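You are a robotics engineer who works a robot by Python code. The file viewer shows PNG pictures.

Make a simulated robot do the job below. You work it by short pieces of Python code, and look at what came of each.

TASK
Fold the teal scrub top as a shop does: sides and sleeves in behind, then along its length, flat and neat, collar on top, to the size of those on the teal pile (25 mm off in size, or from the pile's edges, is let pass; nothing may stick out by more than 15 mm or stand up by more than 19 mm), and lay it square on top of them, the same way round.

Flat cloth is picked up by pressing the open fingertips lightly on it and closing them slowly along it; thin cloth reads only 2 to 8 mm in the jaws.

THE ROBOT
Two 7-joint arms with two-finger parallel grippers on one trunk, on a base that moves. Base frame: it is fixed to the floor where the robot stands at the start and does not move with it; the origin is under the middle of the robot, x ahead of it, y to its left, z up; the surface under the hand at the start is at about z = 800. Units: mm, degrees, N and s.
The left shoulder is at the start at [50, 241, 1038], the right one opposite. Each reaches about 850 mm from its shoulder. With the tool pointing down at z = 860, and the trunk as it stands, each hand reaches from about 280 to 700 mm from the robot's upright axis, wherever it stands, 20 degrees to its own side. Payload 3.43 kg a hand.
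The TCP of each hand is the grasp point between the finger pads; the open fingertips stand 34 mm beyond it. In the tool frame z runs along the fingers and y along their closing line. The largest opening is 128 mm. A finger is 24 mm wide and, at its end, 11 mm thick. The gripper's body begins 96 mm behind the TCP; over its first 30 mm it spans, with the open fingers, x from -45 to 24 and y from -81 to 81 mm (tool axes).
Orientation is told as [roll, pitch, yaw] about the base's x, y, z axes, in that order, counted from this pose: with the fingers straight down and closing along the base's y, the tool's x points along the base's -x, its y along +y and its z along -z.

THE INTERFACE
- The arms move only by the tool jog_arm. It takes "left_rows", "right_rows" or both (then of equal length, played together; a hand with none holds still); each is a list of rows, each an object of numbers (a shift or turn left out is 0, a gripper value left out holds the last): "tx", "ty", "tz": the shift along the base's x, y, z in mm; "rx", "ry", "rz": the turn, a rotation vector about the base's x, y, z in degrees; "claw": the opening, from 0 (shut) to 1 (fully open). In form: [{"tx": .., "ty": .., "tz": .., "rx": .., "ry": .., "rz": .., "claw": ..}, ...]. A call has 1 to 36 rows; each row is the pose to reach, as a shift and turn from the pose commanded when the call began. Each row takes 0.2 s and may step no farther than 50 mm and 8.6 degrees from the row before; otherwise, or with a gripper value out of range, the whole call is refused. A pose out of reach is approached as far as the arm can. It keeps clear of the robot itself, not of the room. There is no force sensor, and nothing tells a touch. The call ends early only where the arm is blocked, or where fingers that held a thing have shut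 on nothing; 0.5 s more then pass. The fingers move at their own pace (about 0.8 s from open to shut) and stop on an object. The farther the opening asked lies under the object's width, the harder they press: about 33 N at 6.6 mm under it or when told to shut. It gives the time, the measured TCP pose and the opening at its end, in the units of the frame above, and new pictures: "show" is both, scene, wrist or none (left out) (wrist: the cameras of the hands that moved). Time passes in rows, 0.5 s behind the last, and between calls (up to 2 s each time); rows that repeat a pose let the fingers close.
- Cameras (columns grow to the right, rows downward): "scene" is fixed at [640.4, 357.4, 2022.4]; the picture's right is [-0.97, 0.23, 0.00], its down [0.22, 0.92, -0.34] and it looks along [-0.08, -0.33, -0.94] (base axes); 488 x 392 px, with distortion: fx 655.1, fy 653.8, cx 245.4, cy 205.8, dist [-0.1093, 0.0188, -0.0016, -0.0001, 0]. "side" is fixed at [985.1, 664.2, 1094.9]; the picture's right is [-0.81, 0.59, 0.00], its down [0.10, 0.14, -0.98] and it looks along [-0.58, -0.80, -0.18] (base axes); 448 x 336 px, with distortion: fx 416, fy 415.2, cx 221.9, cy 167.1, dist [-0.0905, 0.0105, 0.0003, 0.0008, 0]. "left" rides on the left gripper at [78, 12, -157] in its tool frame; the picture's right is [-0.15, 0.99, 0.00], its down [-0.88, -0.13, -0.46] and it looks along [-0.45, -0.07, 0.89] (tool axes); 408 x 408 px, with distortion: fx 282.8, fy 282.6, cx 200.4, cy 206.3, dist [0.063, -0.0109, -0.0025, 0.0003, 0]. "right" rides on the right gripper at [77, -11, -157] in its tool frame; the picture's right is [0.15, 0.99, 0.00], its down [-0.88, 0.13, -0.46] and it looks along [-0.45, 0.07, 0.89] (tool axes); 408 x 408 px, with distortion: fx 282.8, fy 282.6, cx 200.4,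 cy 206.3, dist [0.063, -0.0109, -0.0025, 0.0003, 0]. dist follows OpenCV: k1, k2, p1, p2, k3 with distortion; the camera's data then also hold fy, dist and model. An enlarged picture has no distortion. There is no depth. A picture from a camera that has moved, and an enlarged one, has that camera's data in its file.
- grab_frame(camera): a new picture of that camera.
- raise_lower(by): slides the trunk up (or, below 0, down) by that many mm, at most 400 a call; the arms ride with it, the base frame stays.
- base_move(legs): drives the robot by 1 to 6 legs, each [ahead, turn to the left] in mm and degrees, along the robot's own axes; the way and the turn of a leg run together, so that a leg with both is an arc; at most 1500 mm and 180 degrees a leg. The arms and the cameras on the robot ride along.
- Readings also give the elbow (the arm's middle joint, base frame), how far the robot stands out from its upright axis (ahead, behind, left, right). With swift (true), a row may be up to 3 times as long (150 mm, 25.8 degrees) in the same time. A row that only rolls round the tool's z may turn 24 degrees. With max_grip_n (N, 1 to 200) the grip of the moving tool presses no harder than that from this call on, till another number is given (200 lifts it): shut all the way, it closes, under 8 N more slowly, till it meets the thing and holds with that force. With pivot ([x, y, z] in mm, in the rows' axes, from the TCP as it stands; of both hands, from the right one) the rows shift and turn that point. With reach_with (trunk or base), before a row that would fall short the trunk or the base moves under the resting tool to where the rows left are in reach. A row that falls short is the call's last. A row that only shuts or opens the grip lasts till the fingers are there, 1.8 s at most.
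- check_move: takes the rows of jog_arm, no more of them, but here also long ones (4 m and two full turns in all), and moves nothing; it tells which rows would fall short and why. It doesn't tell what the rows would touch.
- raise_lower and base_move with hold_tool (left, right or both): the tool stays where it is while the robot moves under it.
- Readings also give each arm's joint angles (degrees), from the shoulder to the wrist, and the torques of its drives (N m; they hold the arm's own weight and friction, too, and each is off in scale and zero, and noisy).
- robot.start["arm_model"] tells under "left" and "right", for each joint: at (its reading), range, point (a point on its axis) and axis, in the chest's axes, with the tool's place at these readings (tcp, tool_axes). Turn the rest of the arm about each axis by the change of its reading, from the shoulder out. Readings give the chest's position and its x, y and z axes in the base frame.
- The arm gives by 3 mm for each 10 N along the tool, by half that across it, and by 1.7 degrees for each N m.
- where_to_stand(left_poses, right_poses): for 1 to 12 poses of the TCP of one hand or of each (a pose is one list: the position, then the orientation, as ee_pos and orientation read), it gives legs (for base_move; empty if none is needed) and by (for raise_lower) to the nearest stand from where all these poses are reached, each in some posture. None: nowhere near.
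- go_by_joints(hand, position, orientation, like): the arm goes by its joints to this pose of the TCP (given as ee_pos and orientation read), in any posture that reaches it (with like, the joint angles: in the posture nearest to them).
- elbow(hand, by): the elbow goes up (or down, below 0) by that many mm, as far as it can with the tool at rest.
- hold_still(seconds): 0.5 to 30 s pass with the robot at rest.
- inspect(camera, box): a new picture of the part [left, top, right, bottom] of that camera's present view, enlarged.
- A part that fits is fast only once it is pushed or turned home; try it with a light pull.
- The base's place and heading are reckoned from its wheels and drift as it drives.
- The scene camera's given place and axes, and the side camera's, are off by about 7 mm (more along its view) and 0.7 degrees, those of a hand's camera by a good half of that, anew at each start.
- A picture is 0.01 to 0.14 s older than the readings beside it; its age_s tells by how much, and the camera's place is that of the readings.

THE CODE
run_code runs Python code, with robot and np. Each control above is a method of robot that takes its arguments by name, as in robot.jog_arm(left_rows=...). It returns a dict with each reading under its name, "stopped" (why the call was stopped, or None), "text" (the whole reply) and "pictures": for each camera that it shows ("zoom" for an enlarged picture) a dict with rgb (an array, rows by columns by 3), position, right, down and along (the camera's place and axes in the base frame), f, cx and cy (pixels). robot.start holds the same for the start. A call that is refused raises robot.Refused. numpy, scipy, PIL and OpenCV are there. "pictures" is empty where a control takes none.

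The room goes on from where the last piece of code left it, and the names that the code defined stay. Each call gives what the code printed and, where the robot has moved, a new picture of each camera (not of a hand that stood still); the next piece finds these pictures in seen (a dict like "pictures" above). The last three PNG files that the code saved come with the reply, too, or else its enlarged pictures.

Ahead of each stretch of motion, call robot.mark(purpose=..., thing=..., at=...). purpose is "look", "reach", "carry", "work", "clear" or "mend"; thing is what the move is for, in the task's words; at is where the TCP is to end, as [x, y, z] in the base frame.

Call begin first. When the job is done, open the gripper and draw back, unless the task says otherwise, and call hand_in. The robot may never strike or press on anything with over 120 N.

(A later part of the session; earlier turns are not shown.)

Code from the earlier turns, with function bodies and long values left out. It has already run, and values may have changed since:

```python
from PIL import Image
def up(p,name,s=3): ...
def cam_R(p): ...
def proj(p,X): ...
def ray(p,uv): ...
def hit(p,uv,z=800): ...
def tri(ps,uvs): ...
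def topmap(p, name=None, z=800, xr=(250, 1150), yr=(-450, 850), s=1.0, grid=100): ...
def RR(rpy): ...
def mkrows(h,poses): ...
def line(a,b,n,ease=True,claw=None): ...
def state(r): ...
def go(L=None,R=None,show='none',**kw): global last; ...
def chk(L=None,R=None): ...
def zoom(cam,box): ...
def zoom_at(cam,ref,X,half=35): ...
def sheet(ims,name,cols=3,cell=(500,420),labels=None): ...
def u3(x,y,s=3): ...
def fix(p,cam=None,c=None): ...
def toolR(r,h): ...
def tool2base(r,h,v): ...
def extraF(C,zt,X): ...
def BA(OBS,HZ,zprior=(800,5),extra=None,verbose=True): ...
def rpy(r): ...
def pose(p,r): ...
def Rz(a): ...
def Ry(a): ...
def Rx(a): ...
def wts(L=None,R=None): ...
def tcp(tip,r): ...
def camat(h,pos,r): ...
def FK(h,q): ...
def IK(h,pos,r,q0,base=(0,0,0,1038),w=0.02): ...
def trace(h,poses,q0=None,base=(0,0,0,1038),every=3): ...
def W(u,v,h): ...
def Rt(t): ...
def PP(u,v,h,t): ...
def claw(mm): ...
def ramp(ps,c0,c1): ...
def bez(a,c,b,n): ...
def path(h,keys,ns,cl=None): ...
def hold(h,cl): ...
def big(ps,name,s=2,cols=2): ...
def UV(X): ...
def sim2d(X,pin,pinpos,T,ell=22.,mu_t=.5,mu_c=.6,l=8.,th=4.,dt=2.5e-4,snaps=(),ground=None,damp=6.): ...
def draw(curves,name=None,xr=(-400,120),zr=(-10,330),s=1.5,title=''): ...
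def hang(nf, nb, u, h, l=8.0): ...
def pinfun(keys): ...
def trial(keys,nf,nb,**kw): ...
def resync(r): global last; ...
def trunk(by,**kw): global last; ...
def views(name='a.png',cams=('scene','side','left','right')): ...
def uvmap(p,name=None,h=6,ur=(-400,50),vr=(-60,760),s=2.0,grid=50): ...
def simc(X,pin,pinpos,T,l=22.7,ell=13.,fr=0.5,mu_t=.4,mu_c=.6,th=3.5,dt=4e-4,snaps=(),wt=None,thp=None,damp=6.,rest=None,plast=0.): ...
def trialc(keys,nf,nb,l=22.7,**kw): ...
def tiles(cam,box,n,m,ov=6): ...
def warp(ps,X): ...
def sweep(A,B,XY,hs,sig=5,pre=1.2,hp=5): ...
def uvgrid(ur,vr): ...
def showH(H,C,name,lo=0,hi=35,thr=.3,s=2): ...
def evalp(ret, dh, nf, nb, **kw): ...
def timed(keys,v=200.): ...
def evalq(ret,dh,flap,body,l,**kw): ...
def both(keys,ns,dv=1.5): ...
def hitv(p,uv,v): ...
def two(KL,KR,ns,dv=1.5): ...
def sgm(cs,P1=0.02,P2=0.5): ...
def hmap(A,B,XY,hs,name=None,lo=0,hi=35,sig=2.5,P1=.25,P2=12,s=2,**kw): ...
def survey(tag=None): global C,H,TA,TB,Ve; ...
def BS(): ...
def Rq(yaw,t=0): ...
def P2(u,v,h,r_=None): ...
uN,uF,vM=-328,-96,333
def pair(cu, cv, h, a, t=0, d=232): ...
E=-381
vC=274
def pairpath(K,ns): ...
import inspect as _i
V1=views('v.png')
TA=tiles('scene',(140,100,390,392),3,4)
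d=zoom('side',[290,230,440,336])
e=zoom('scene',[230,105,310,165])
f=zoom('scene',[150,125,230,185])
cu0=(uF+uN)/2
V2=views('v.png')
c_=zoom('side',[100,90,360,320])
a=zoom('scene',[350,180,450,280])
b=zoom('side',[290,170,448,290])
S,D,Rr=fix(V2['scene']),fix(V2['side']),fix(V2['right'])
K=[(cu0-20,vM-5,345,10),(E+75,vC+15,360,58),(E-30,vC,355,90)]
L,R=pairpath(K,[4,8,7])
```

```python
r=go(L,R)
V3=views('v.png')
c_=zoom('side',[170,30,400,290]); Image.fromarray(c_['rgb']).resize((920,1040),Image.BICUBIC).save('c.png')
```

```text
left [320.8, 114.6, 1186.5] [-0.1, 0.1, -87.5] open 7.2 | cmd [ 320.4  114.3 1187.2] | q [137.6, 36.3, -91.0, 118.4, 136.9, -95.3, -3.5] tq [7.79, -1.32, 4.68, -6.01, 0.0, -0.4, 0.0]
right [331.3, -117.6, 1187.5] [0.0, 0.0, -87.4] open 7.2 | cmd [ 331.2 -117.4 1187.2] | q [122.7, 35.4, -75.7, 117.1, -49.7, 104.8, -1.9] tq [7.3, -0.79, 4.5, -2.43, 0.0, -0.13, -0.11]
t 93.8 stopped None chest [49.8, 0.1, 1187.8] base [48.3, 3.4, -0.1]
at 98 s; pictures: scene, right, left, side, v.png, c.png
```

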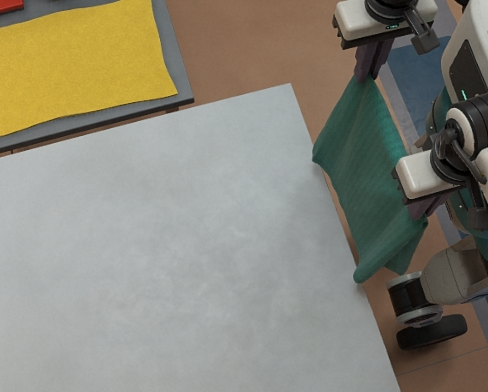

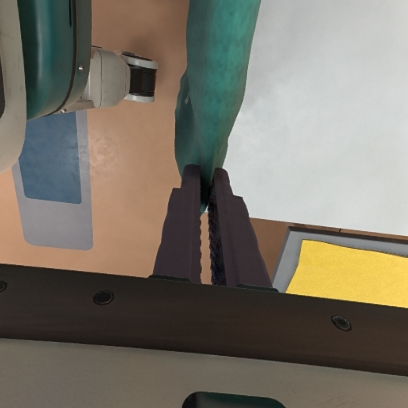

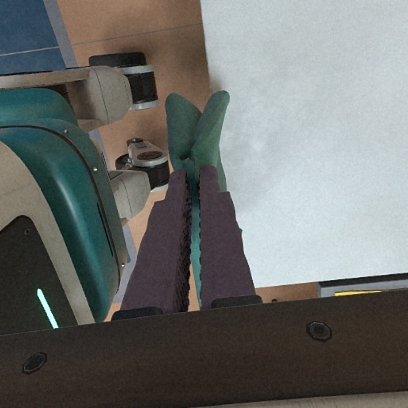

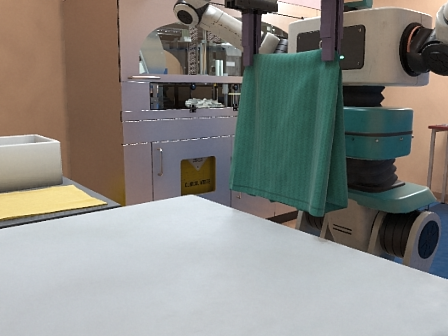

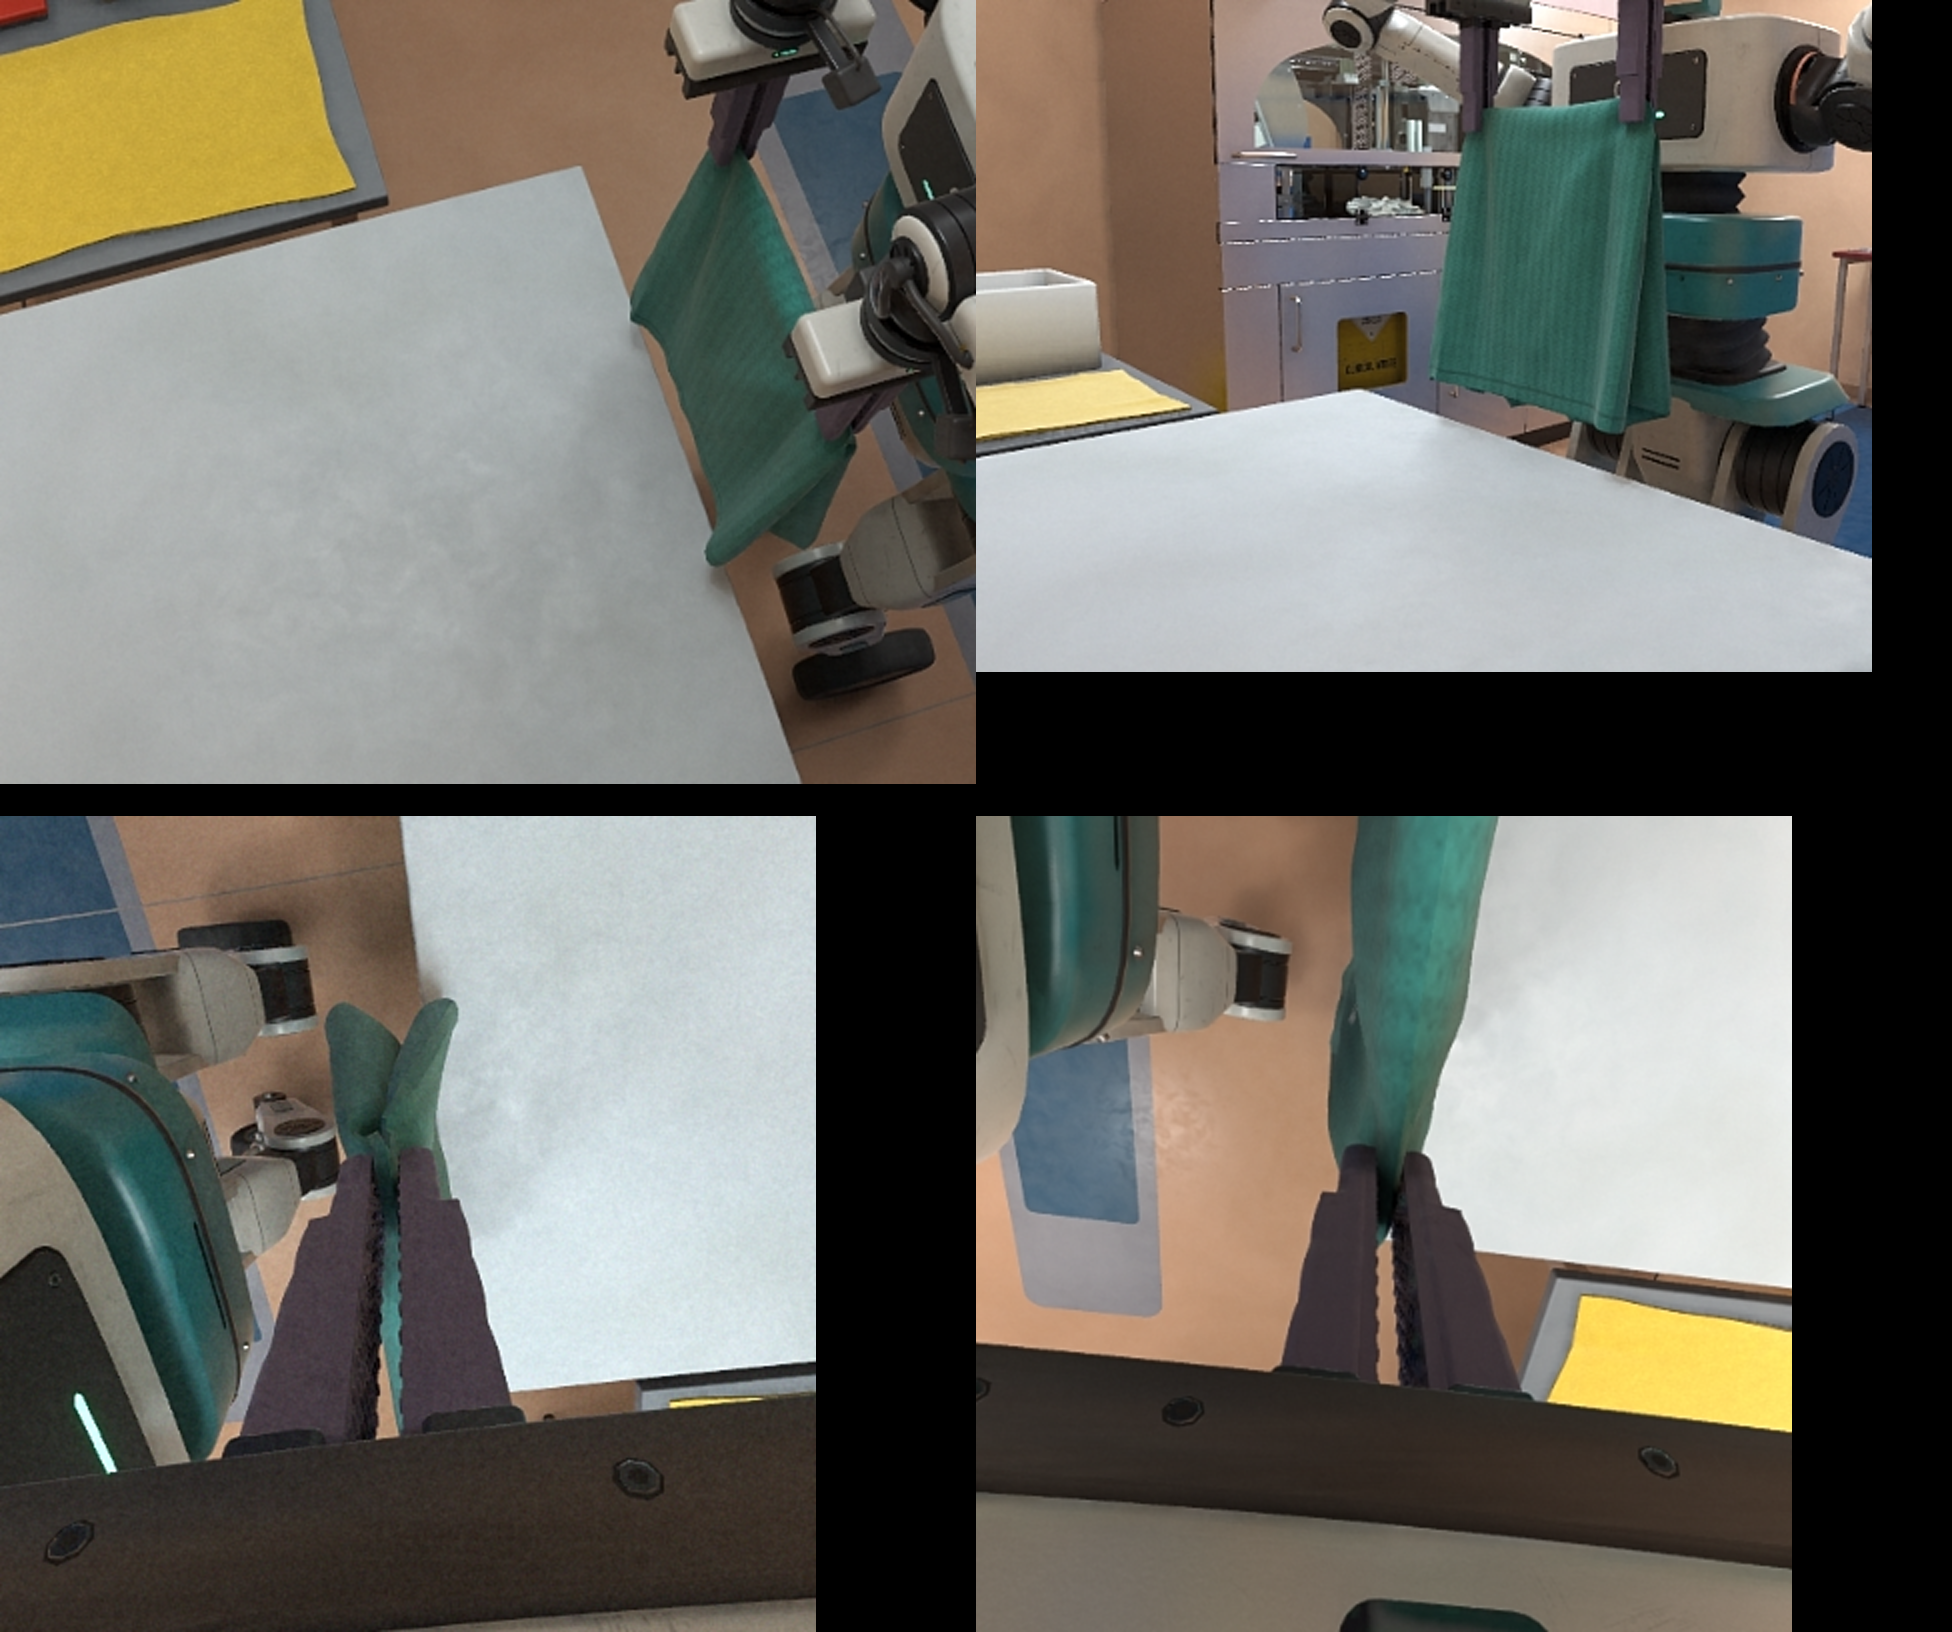

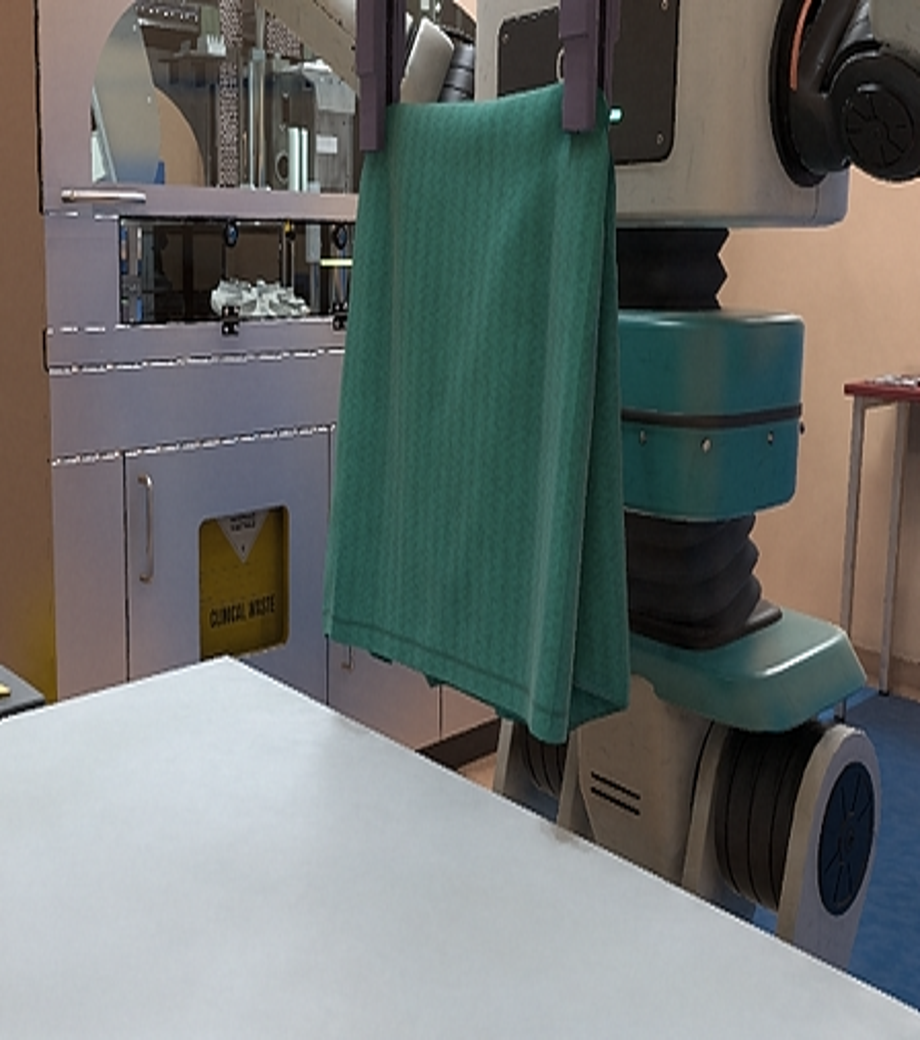

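```python
S,D,Lf,Rr=[fix(V3[k]) for k in('scene','side','left','right')]
for nm,ps,uv in[('hemL',[S,D,Lf],[(358,282),(320,215),(223,92)]),('hemR',[S,D],[(315,160),(228.5,189)]),('shL',[S,D,Lf],[(402,273),(346,207),(171,94)])]:
    X=tri(ps,uv); print(nm,X, UV(X[0]) if isinstance(X,tuple) else UV(X))
a=zoom('side',[222,170,292,222]); b=zoom('side',[285,170,355,222]); c_=zoom('left',[150,80,250,180]); d=zoom('scene',[300,130,440,290]); big([a,b,c_,d],'c.png')
```

```text
hemL (array([363.97630928, 136.9974406 , 850.25418868]), [array([1.9, 0.2]), array([-1.1,  0.3]), array([ 1.1, -0.2])]) [-366.4  410.6   52.1]
hemR (array([ 385.44410843, -122.40520495,  856.14102796]), [array([-3.2, -1.5]), array([2.8, 0.2])]) [-357.1  150.5   58. ]
shL (array([282.49374412, 140.80138489, 854.0261854 ]), [array([0.6, 0.5]), array([0.3, 0.1]), array([0.9, 1.1])]) [-447.6  418.2   55.9]
at 98 s; pictures: c.png
```

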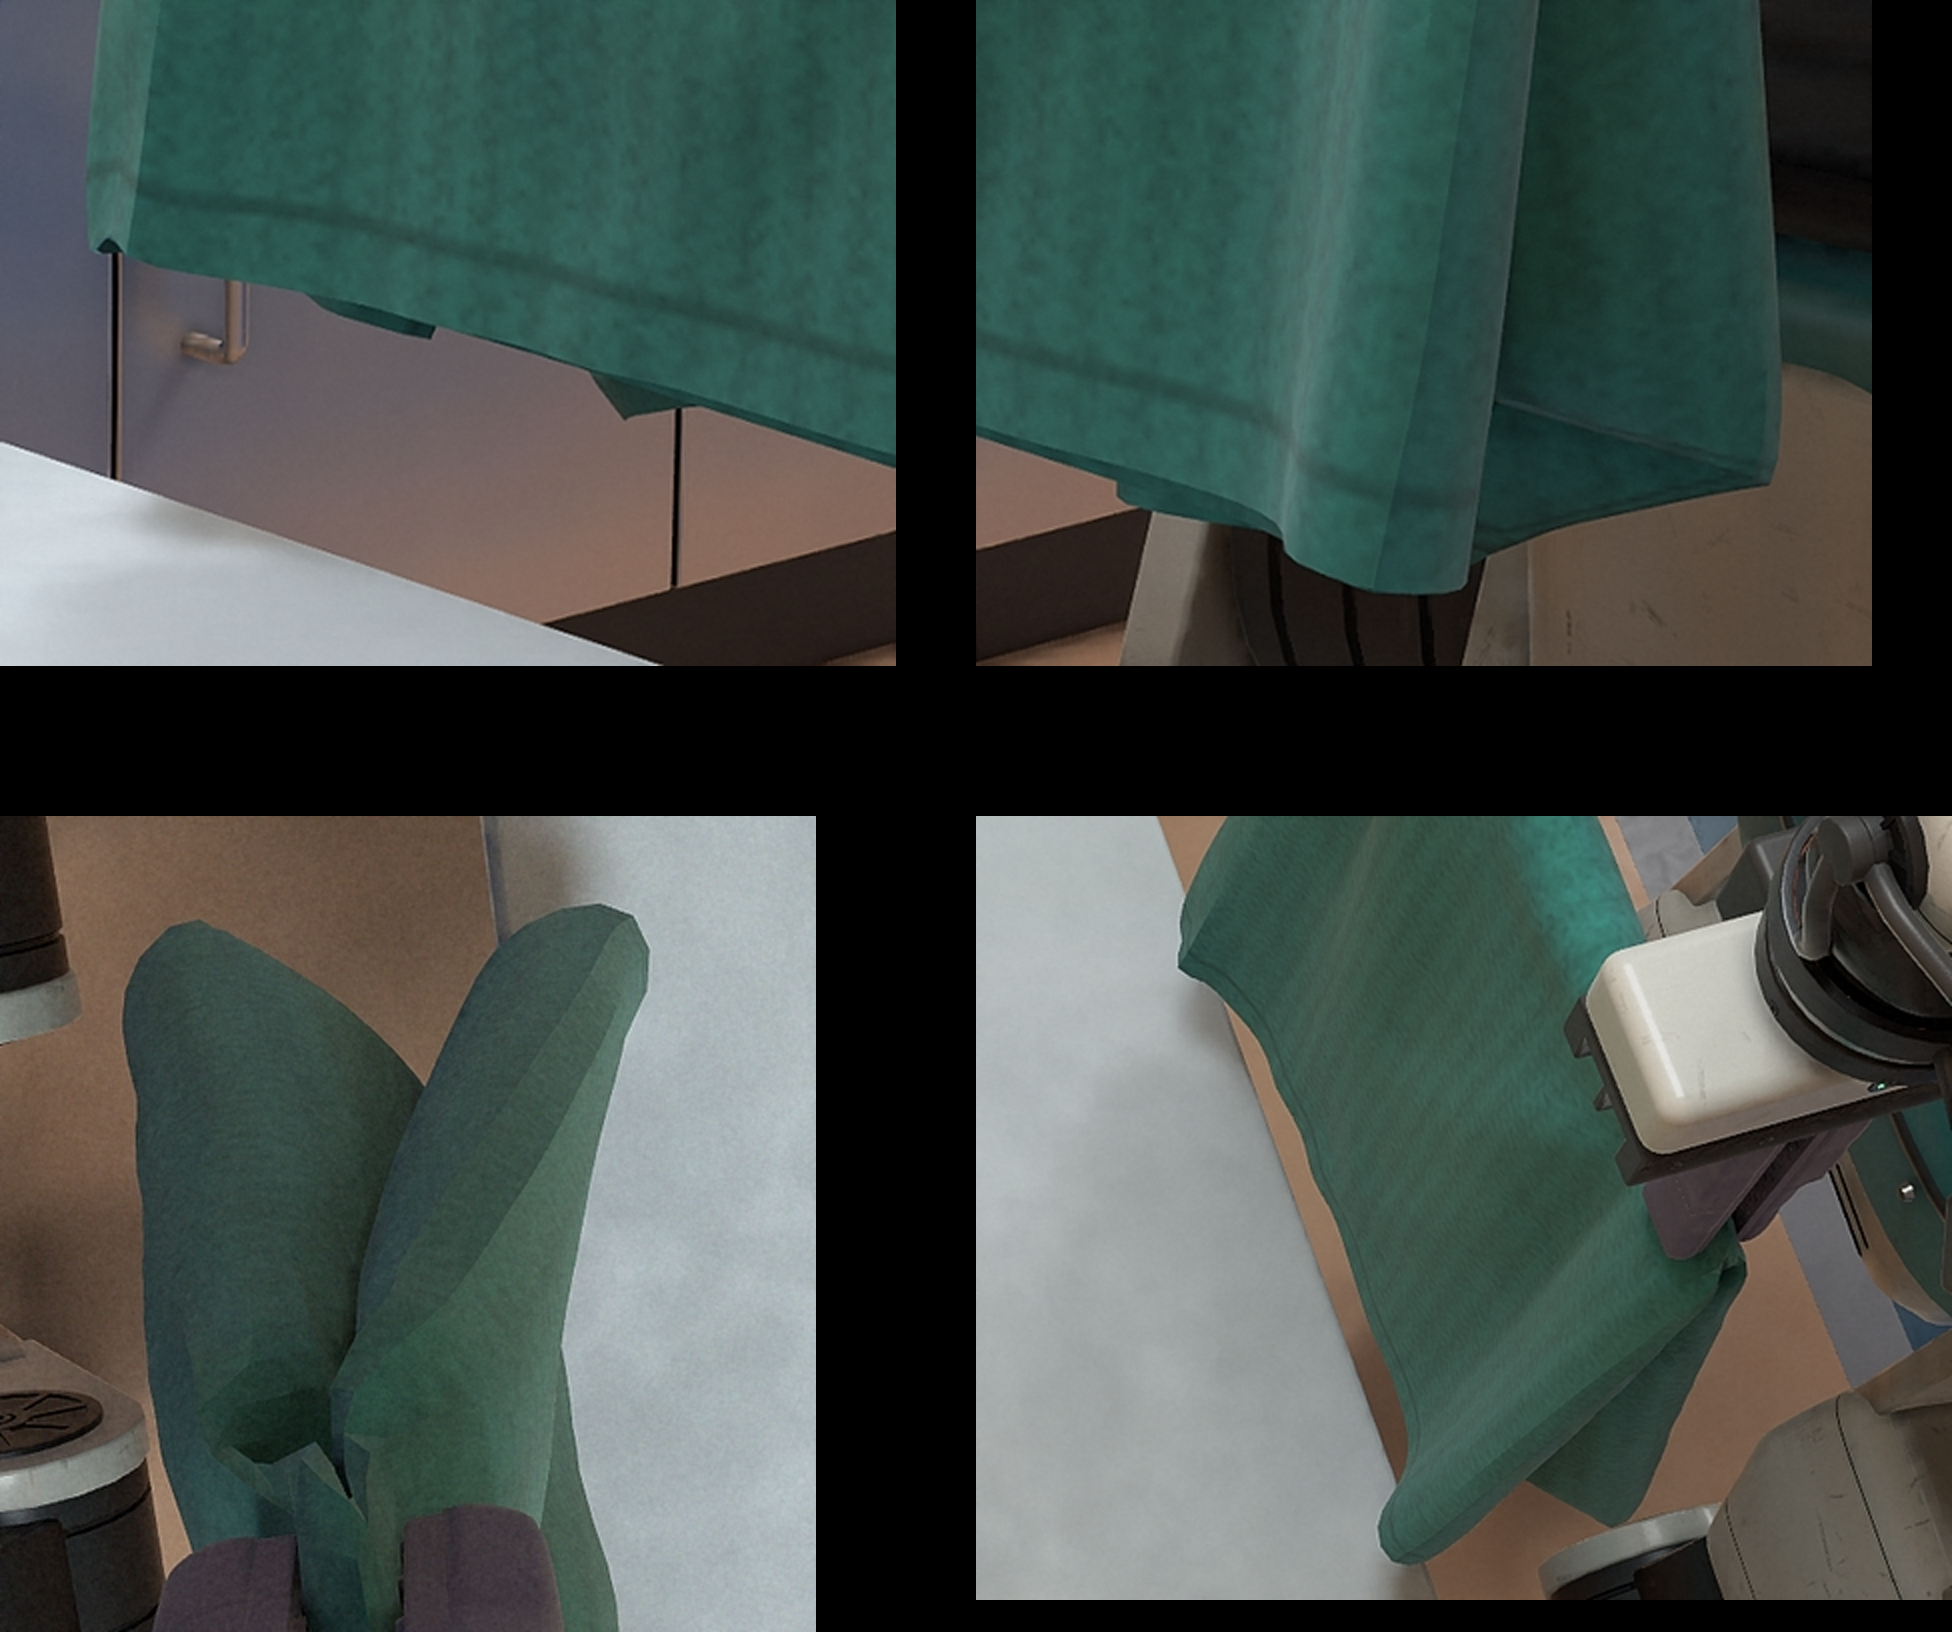

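```python
K1=[(E-66,vC,335,90),(E-66,vC,255,90),(E-10,vC,238,90),(E+60,vC,212,90)]
L,R=pairpath(K1,[3,4,3,3]); chk(L,R)
K2=K1+[(E+170,vC,135,90),(E+235,vC,60,90),(E+277,vC,22,90)]
L2,R2=pairpath(K2,[3,4,3,3,5,4,4]); chk(L2,R2)
trace('left',L2,base=BS());trace('right',R2,base=BS())
```

```text
every row is in reach
every row is in reach
l 0 [ 308.  114. 1180.] err 0.0 q [138, 37, -91, 121, 138, -94, -1] elb [ 274.  410. 1382.]
l 3 [ 284.  113. 1147.] err 0.0 q [138, 37, -91, 129, 137, -88, 3] elb [ 274.  413. 1379.]
l 6 [ 284.  113. 1087.] err 0.0 q [133, 37, -96, 137, 128, -80, 7] elb [ 292.  410. 1364.]
l 9 [ 340.  115. 1070.] err 0.0 q [128, 37, -102, 130, 121, -81, 0] elb [ 307.  412. 1344.]
l 12 [ 410.  119. 1044.] err 0.0 q [122, 35, -107, 119, 114, -80, -10] elb [ 327.  405. 1322.]
l 15 [476. 122. 998.] err 0.0 q [114, 32, -111, 106, 108, -77, -19] elb [ 352.  389. 1293.]
l 18 [536. 124. 948.] err 0.0 q [107, 27, -114, 92, 105, -74, -27] elb [ 375.  366. 1261.]
l 21 [585. 127. 892.] err 0.0 q [98, 21, -115, 77, 103, -71, -36] elb [ 393.  338. 1222.]
l 24 [617. 128. 864.] err 0.0 q [93, 17, -115, 65, 104, -70, -42] elb [ 402.  314. 1197.]
l 25 [627. 129. 854.] err 0.0 q [92, 15, -115, 60, 104, -70, -45] elb [ 404.  305. 1188.]
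r 0 [ 319. -118. 1180.] err 0.0 q [123, 36, -75, 120, -49, 103, 0] elb [ 318. -407. 1334.]
r 3 [ 295. -119. 1147.] err 0.0 q [121, 37, -76, 128, -49, 98, 5] elb [ 317. -414. 1327.]
r 6 [ 295. -119. 1087.] err 0.0 q [116, 38, -81, 136, -58, 92, 7] elb [ 329. -417. 1302.]
r 9 [ 351. -116. 1070.] err 0.0 q [111, 38, -86, 128, -66, 93, -2] elb [ 339. -416. 1282.]
r 12 [ 421. -113. 1044.] err 0.0 q [106, 36, -90, 116, -74, 92, -12] elb [ 353. -406. 1262.]
r 15 [ 487. -110.  998.] err 0.0 q [101, 32, -95, 103, -81, 89, -22] elb [ 370. -387. 1237.]
r 18 [ 547. -107.  948.] err 0.0 q [95, 26, -98, 88, -85, 85, -31] elb [ 386. -360. 1210.]
r 21 [ 596. -105.  892.] err 0.0 q [89, 20, -100, 72, -88, 80, -41] elb [ 398. -326. 1179.]
r 24 [ 627. -104.  864.] err 0.0 q [85, 14, -100, 58, -88, 78, -48] elb [ 404. -296. 1160.]
r 25 [ 638. -103.  854.] err 0.0 q [84, 11, -100, 53, -88, 78, -51] elb [ 406. -283. 1153.]
at 98 s; pictures: scene, side
```

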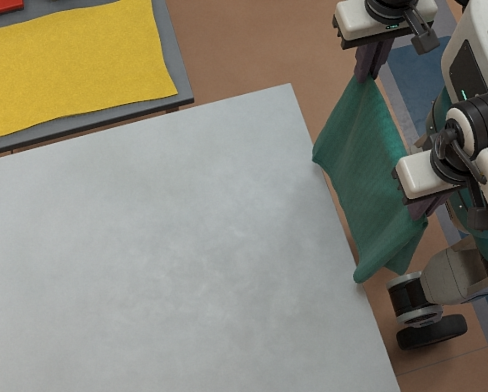

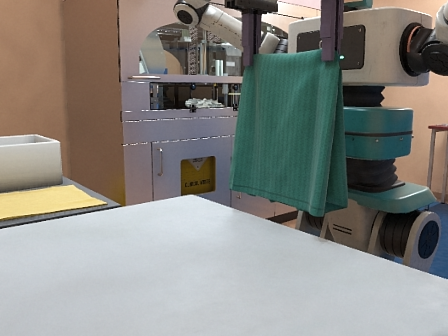

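```python
K1=[(E-66,vC,340,90),(E-66,vC,255,90),(E-10,vC,238,90),(E+60,vC,212,90),(E+150,vC,150,90)]
L,R=pairpath(K1,[4,5,4,4,6]); r=go(L,R)
V4=views('v.png')
c_=zoom('side',[150,120,380,290]); d=zoom('scene',[220,110,400,310]); big([c_,d],'c.png')
```

```text
left [500.9, 122.5, 981.4] [-0.3, 0.2, -87.3] open 7.2 | cmd [500.2 122.7 982.2] | q [111.0, 30.0, -111.4, 100.5, 106.6, -77.1, -22.2] tq [13.98, 0.15, 6.44, -3.0, -0.25, -0.16, 0.09]
right [511.5, -109.0, 981.5] [-0.1, -0.1, -87.2] open 7.2 | cmd [ 511.  -109.   982.2] | q [98.3, 29.6, -95.2, 97.1, -83.0, 88.2, -25.7] tq [10.06, 1.14, 6.15, 0.3, -0.24, -0.29, -0.07]
t 102.6 stopped None chest [49.9, 0.1, 1187.2] base [48.3, 3.4, -0.1]
at 107 s; pictures: scene, right, left, side, v.png, c.png
```

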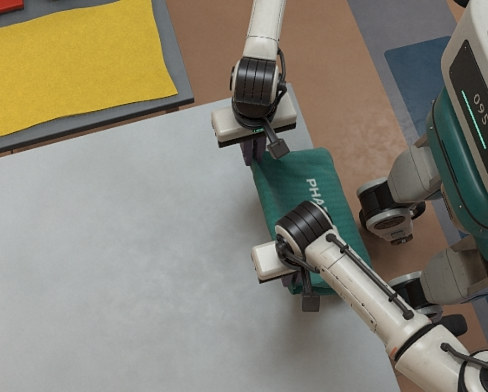

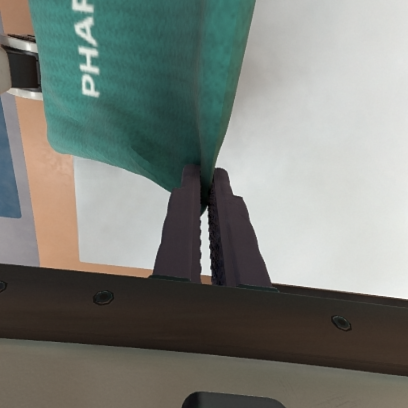

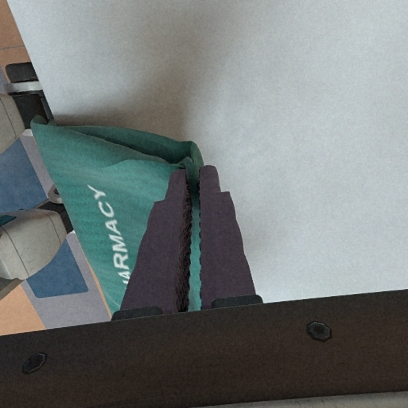

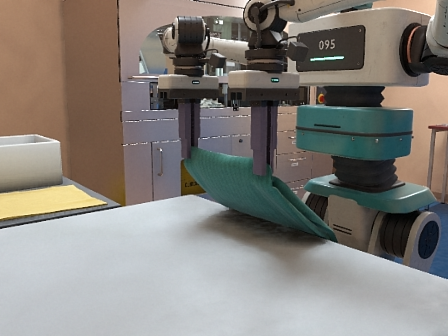

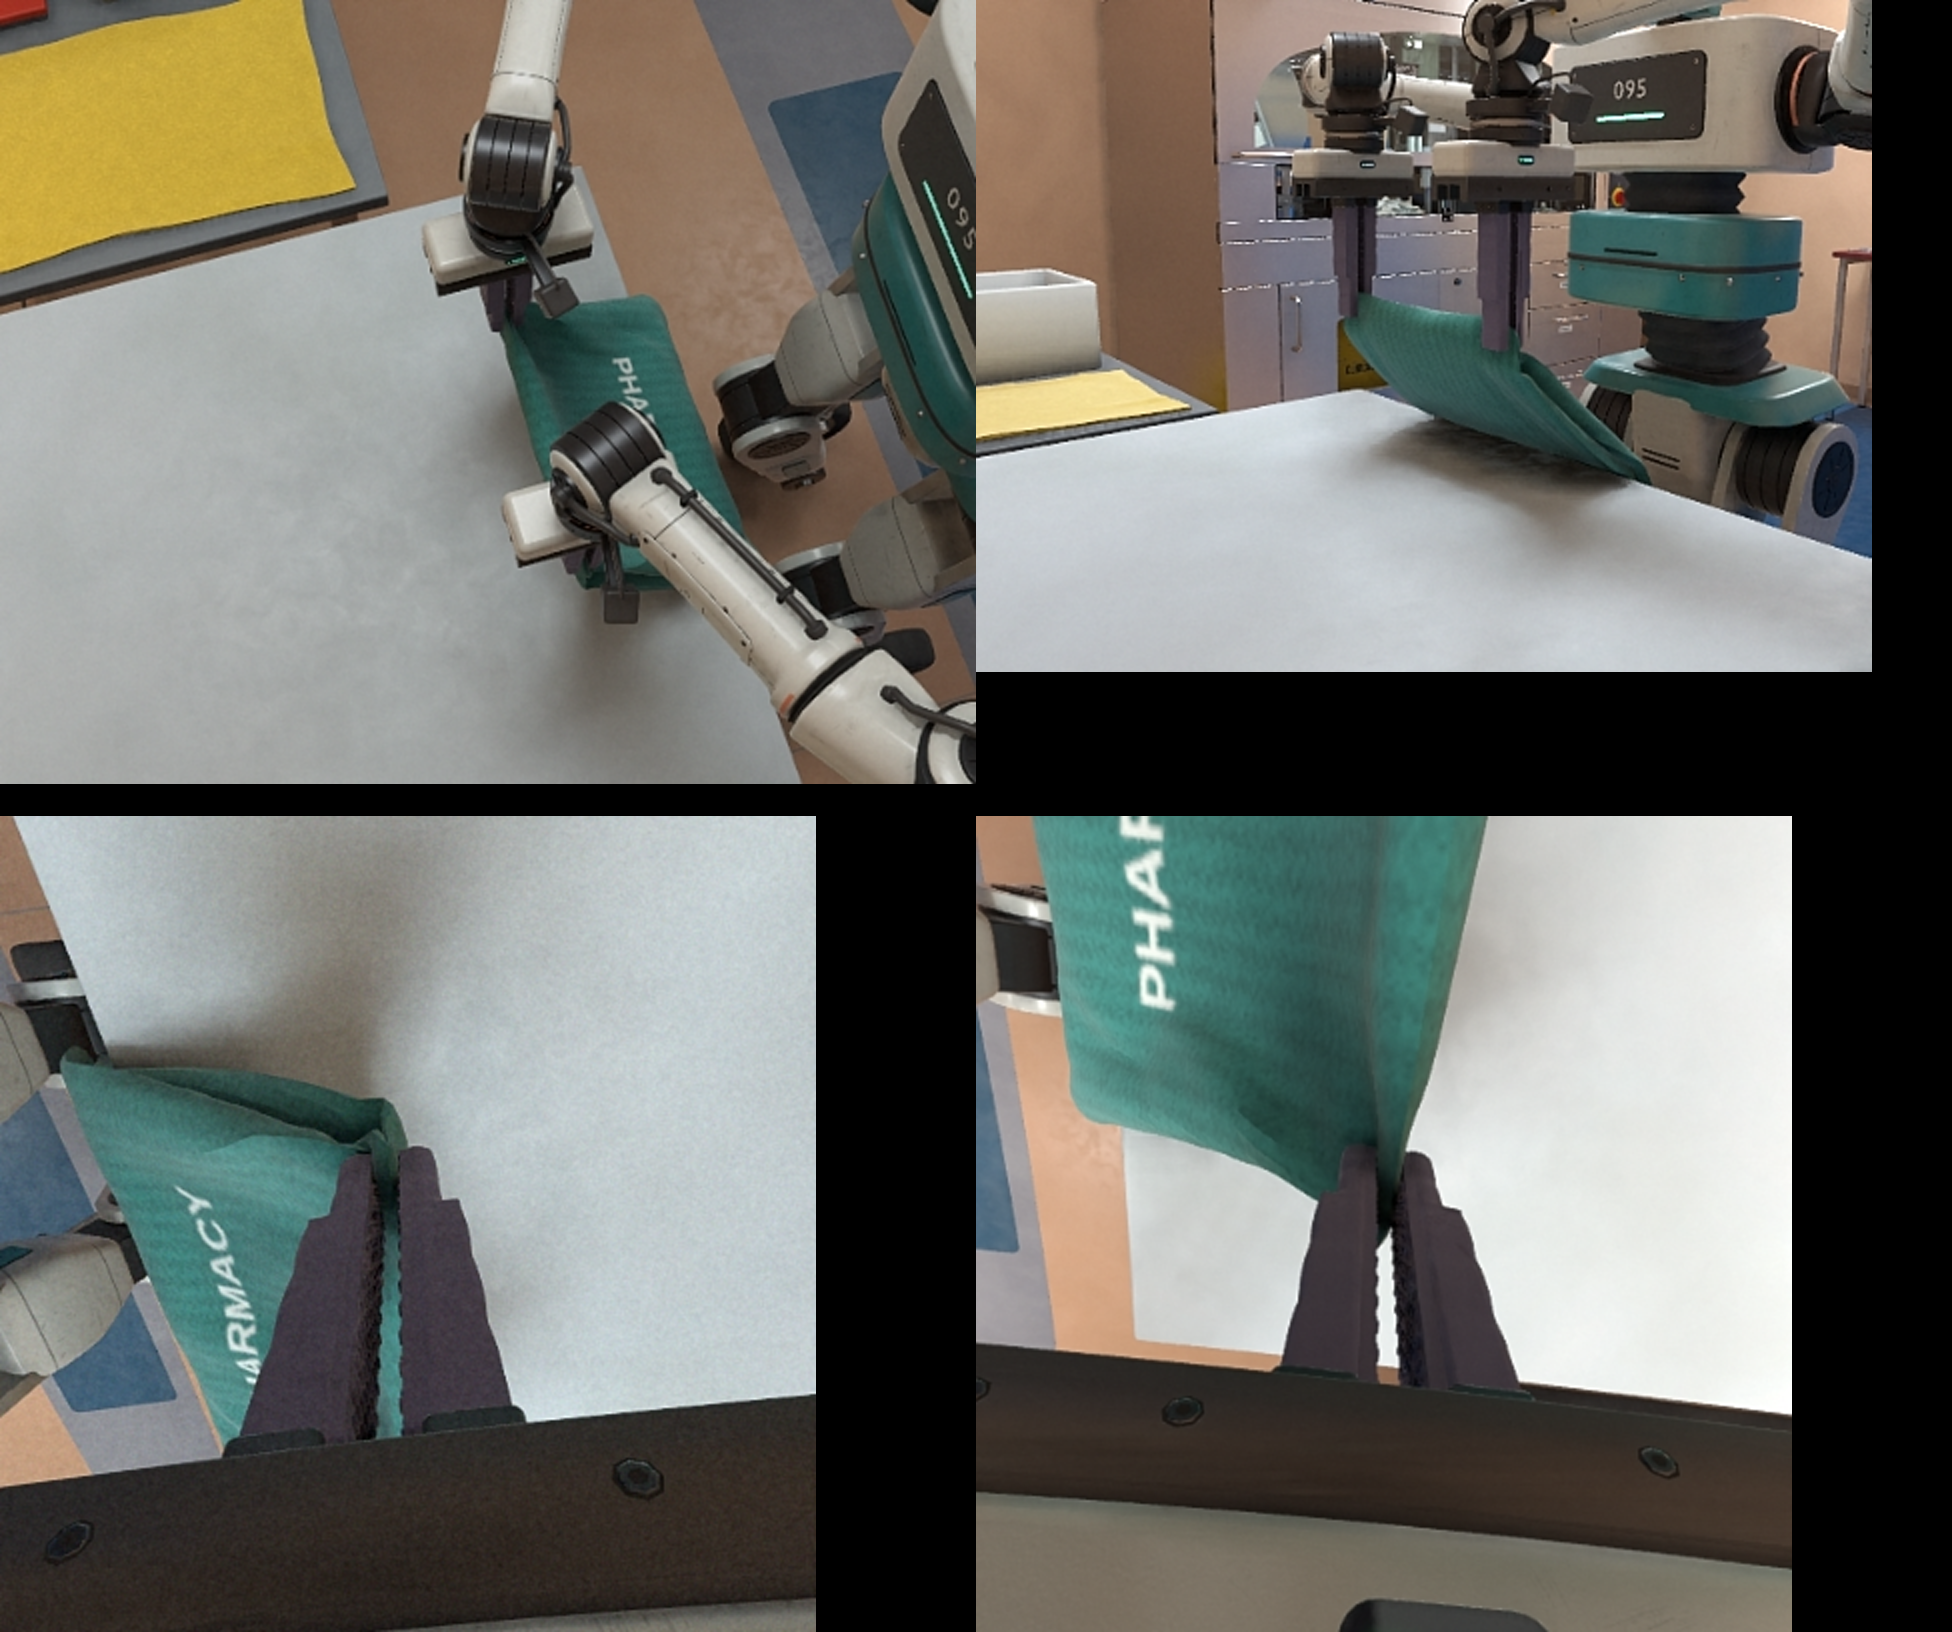

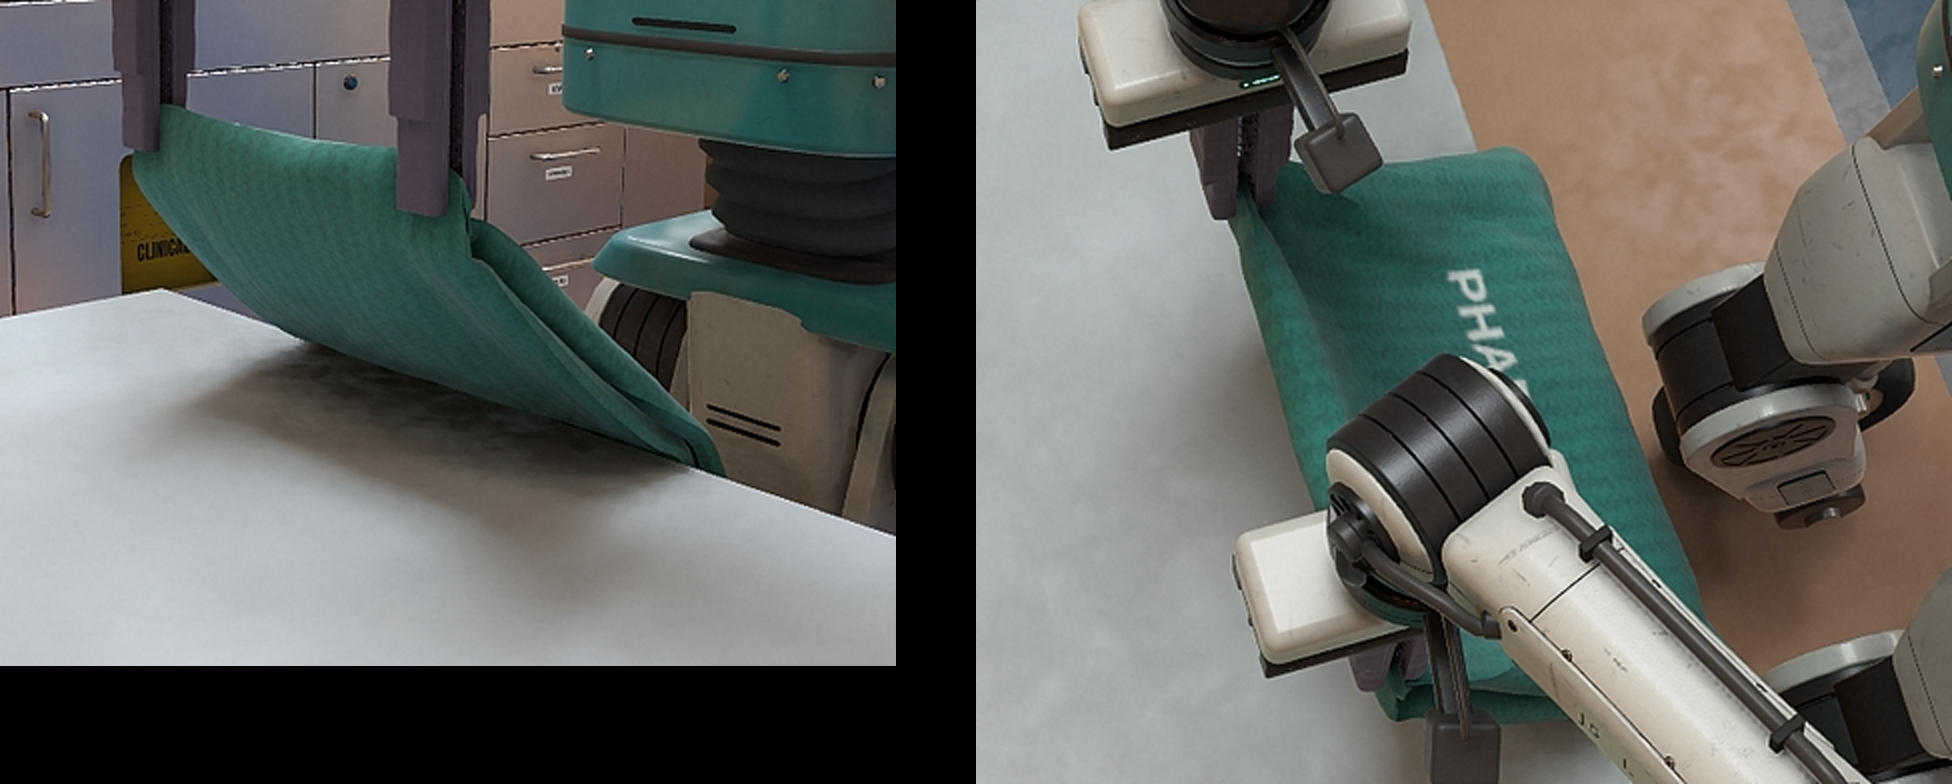

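```python
K=[(E+215,vC,72,90),(E+245,vC,36,90),(E+268,vC,24,90)]
L,R=pairpath(K,[6,3,3]); r=go(L,R)
V5=views('v.png')
c_=zoom('side',[130,160,380,290]); d=zoom('scene',[200,110,400,330]); e=zoom('left',[0,60,240,300]); f=zoom('right',[0,0,240,240]); big([c_,d,e,f],'c.png')
```

```text
left [617.9, 128.0, 856.0] [0.1, -0.1, -87.4] open 7.2 | cmd [618.1 128.3 856.2] | q [91.6, 17.0, -113.0, 64.0, 101.8, -70.4, -42.7] tq [16.85, -0.49, 5.46, -2.7, -0.24, -0.14, 0.1]
right [628.8, -103.1, 856.1] [0.0, -0.1, -87.2] open 7.2 | cmd [ 628.9 -103.5  856.2] | q [84.1, 13.3, -99.0, 57.1, -89.3, 78.3, -48.5] tq [12.55, -0.48, 4.86, 0.31, -0.19, -0.28, -0.19]
t 112.9 stopped None chest [49.8, 0.1, 1187.8] base [48.3, 3.4, -0.1]
at 119 s; pictures: scene, right, left, side, v.png, c.png
```

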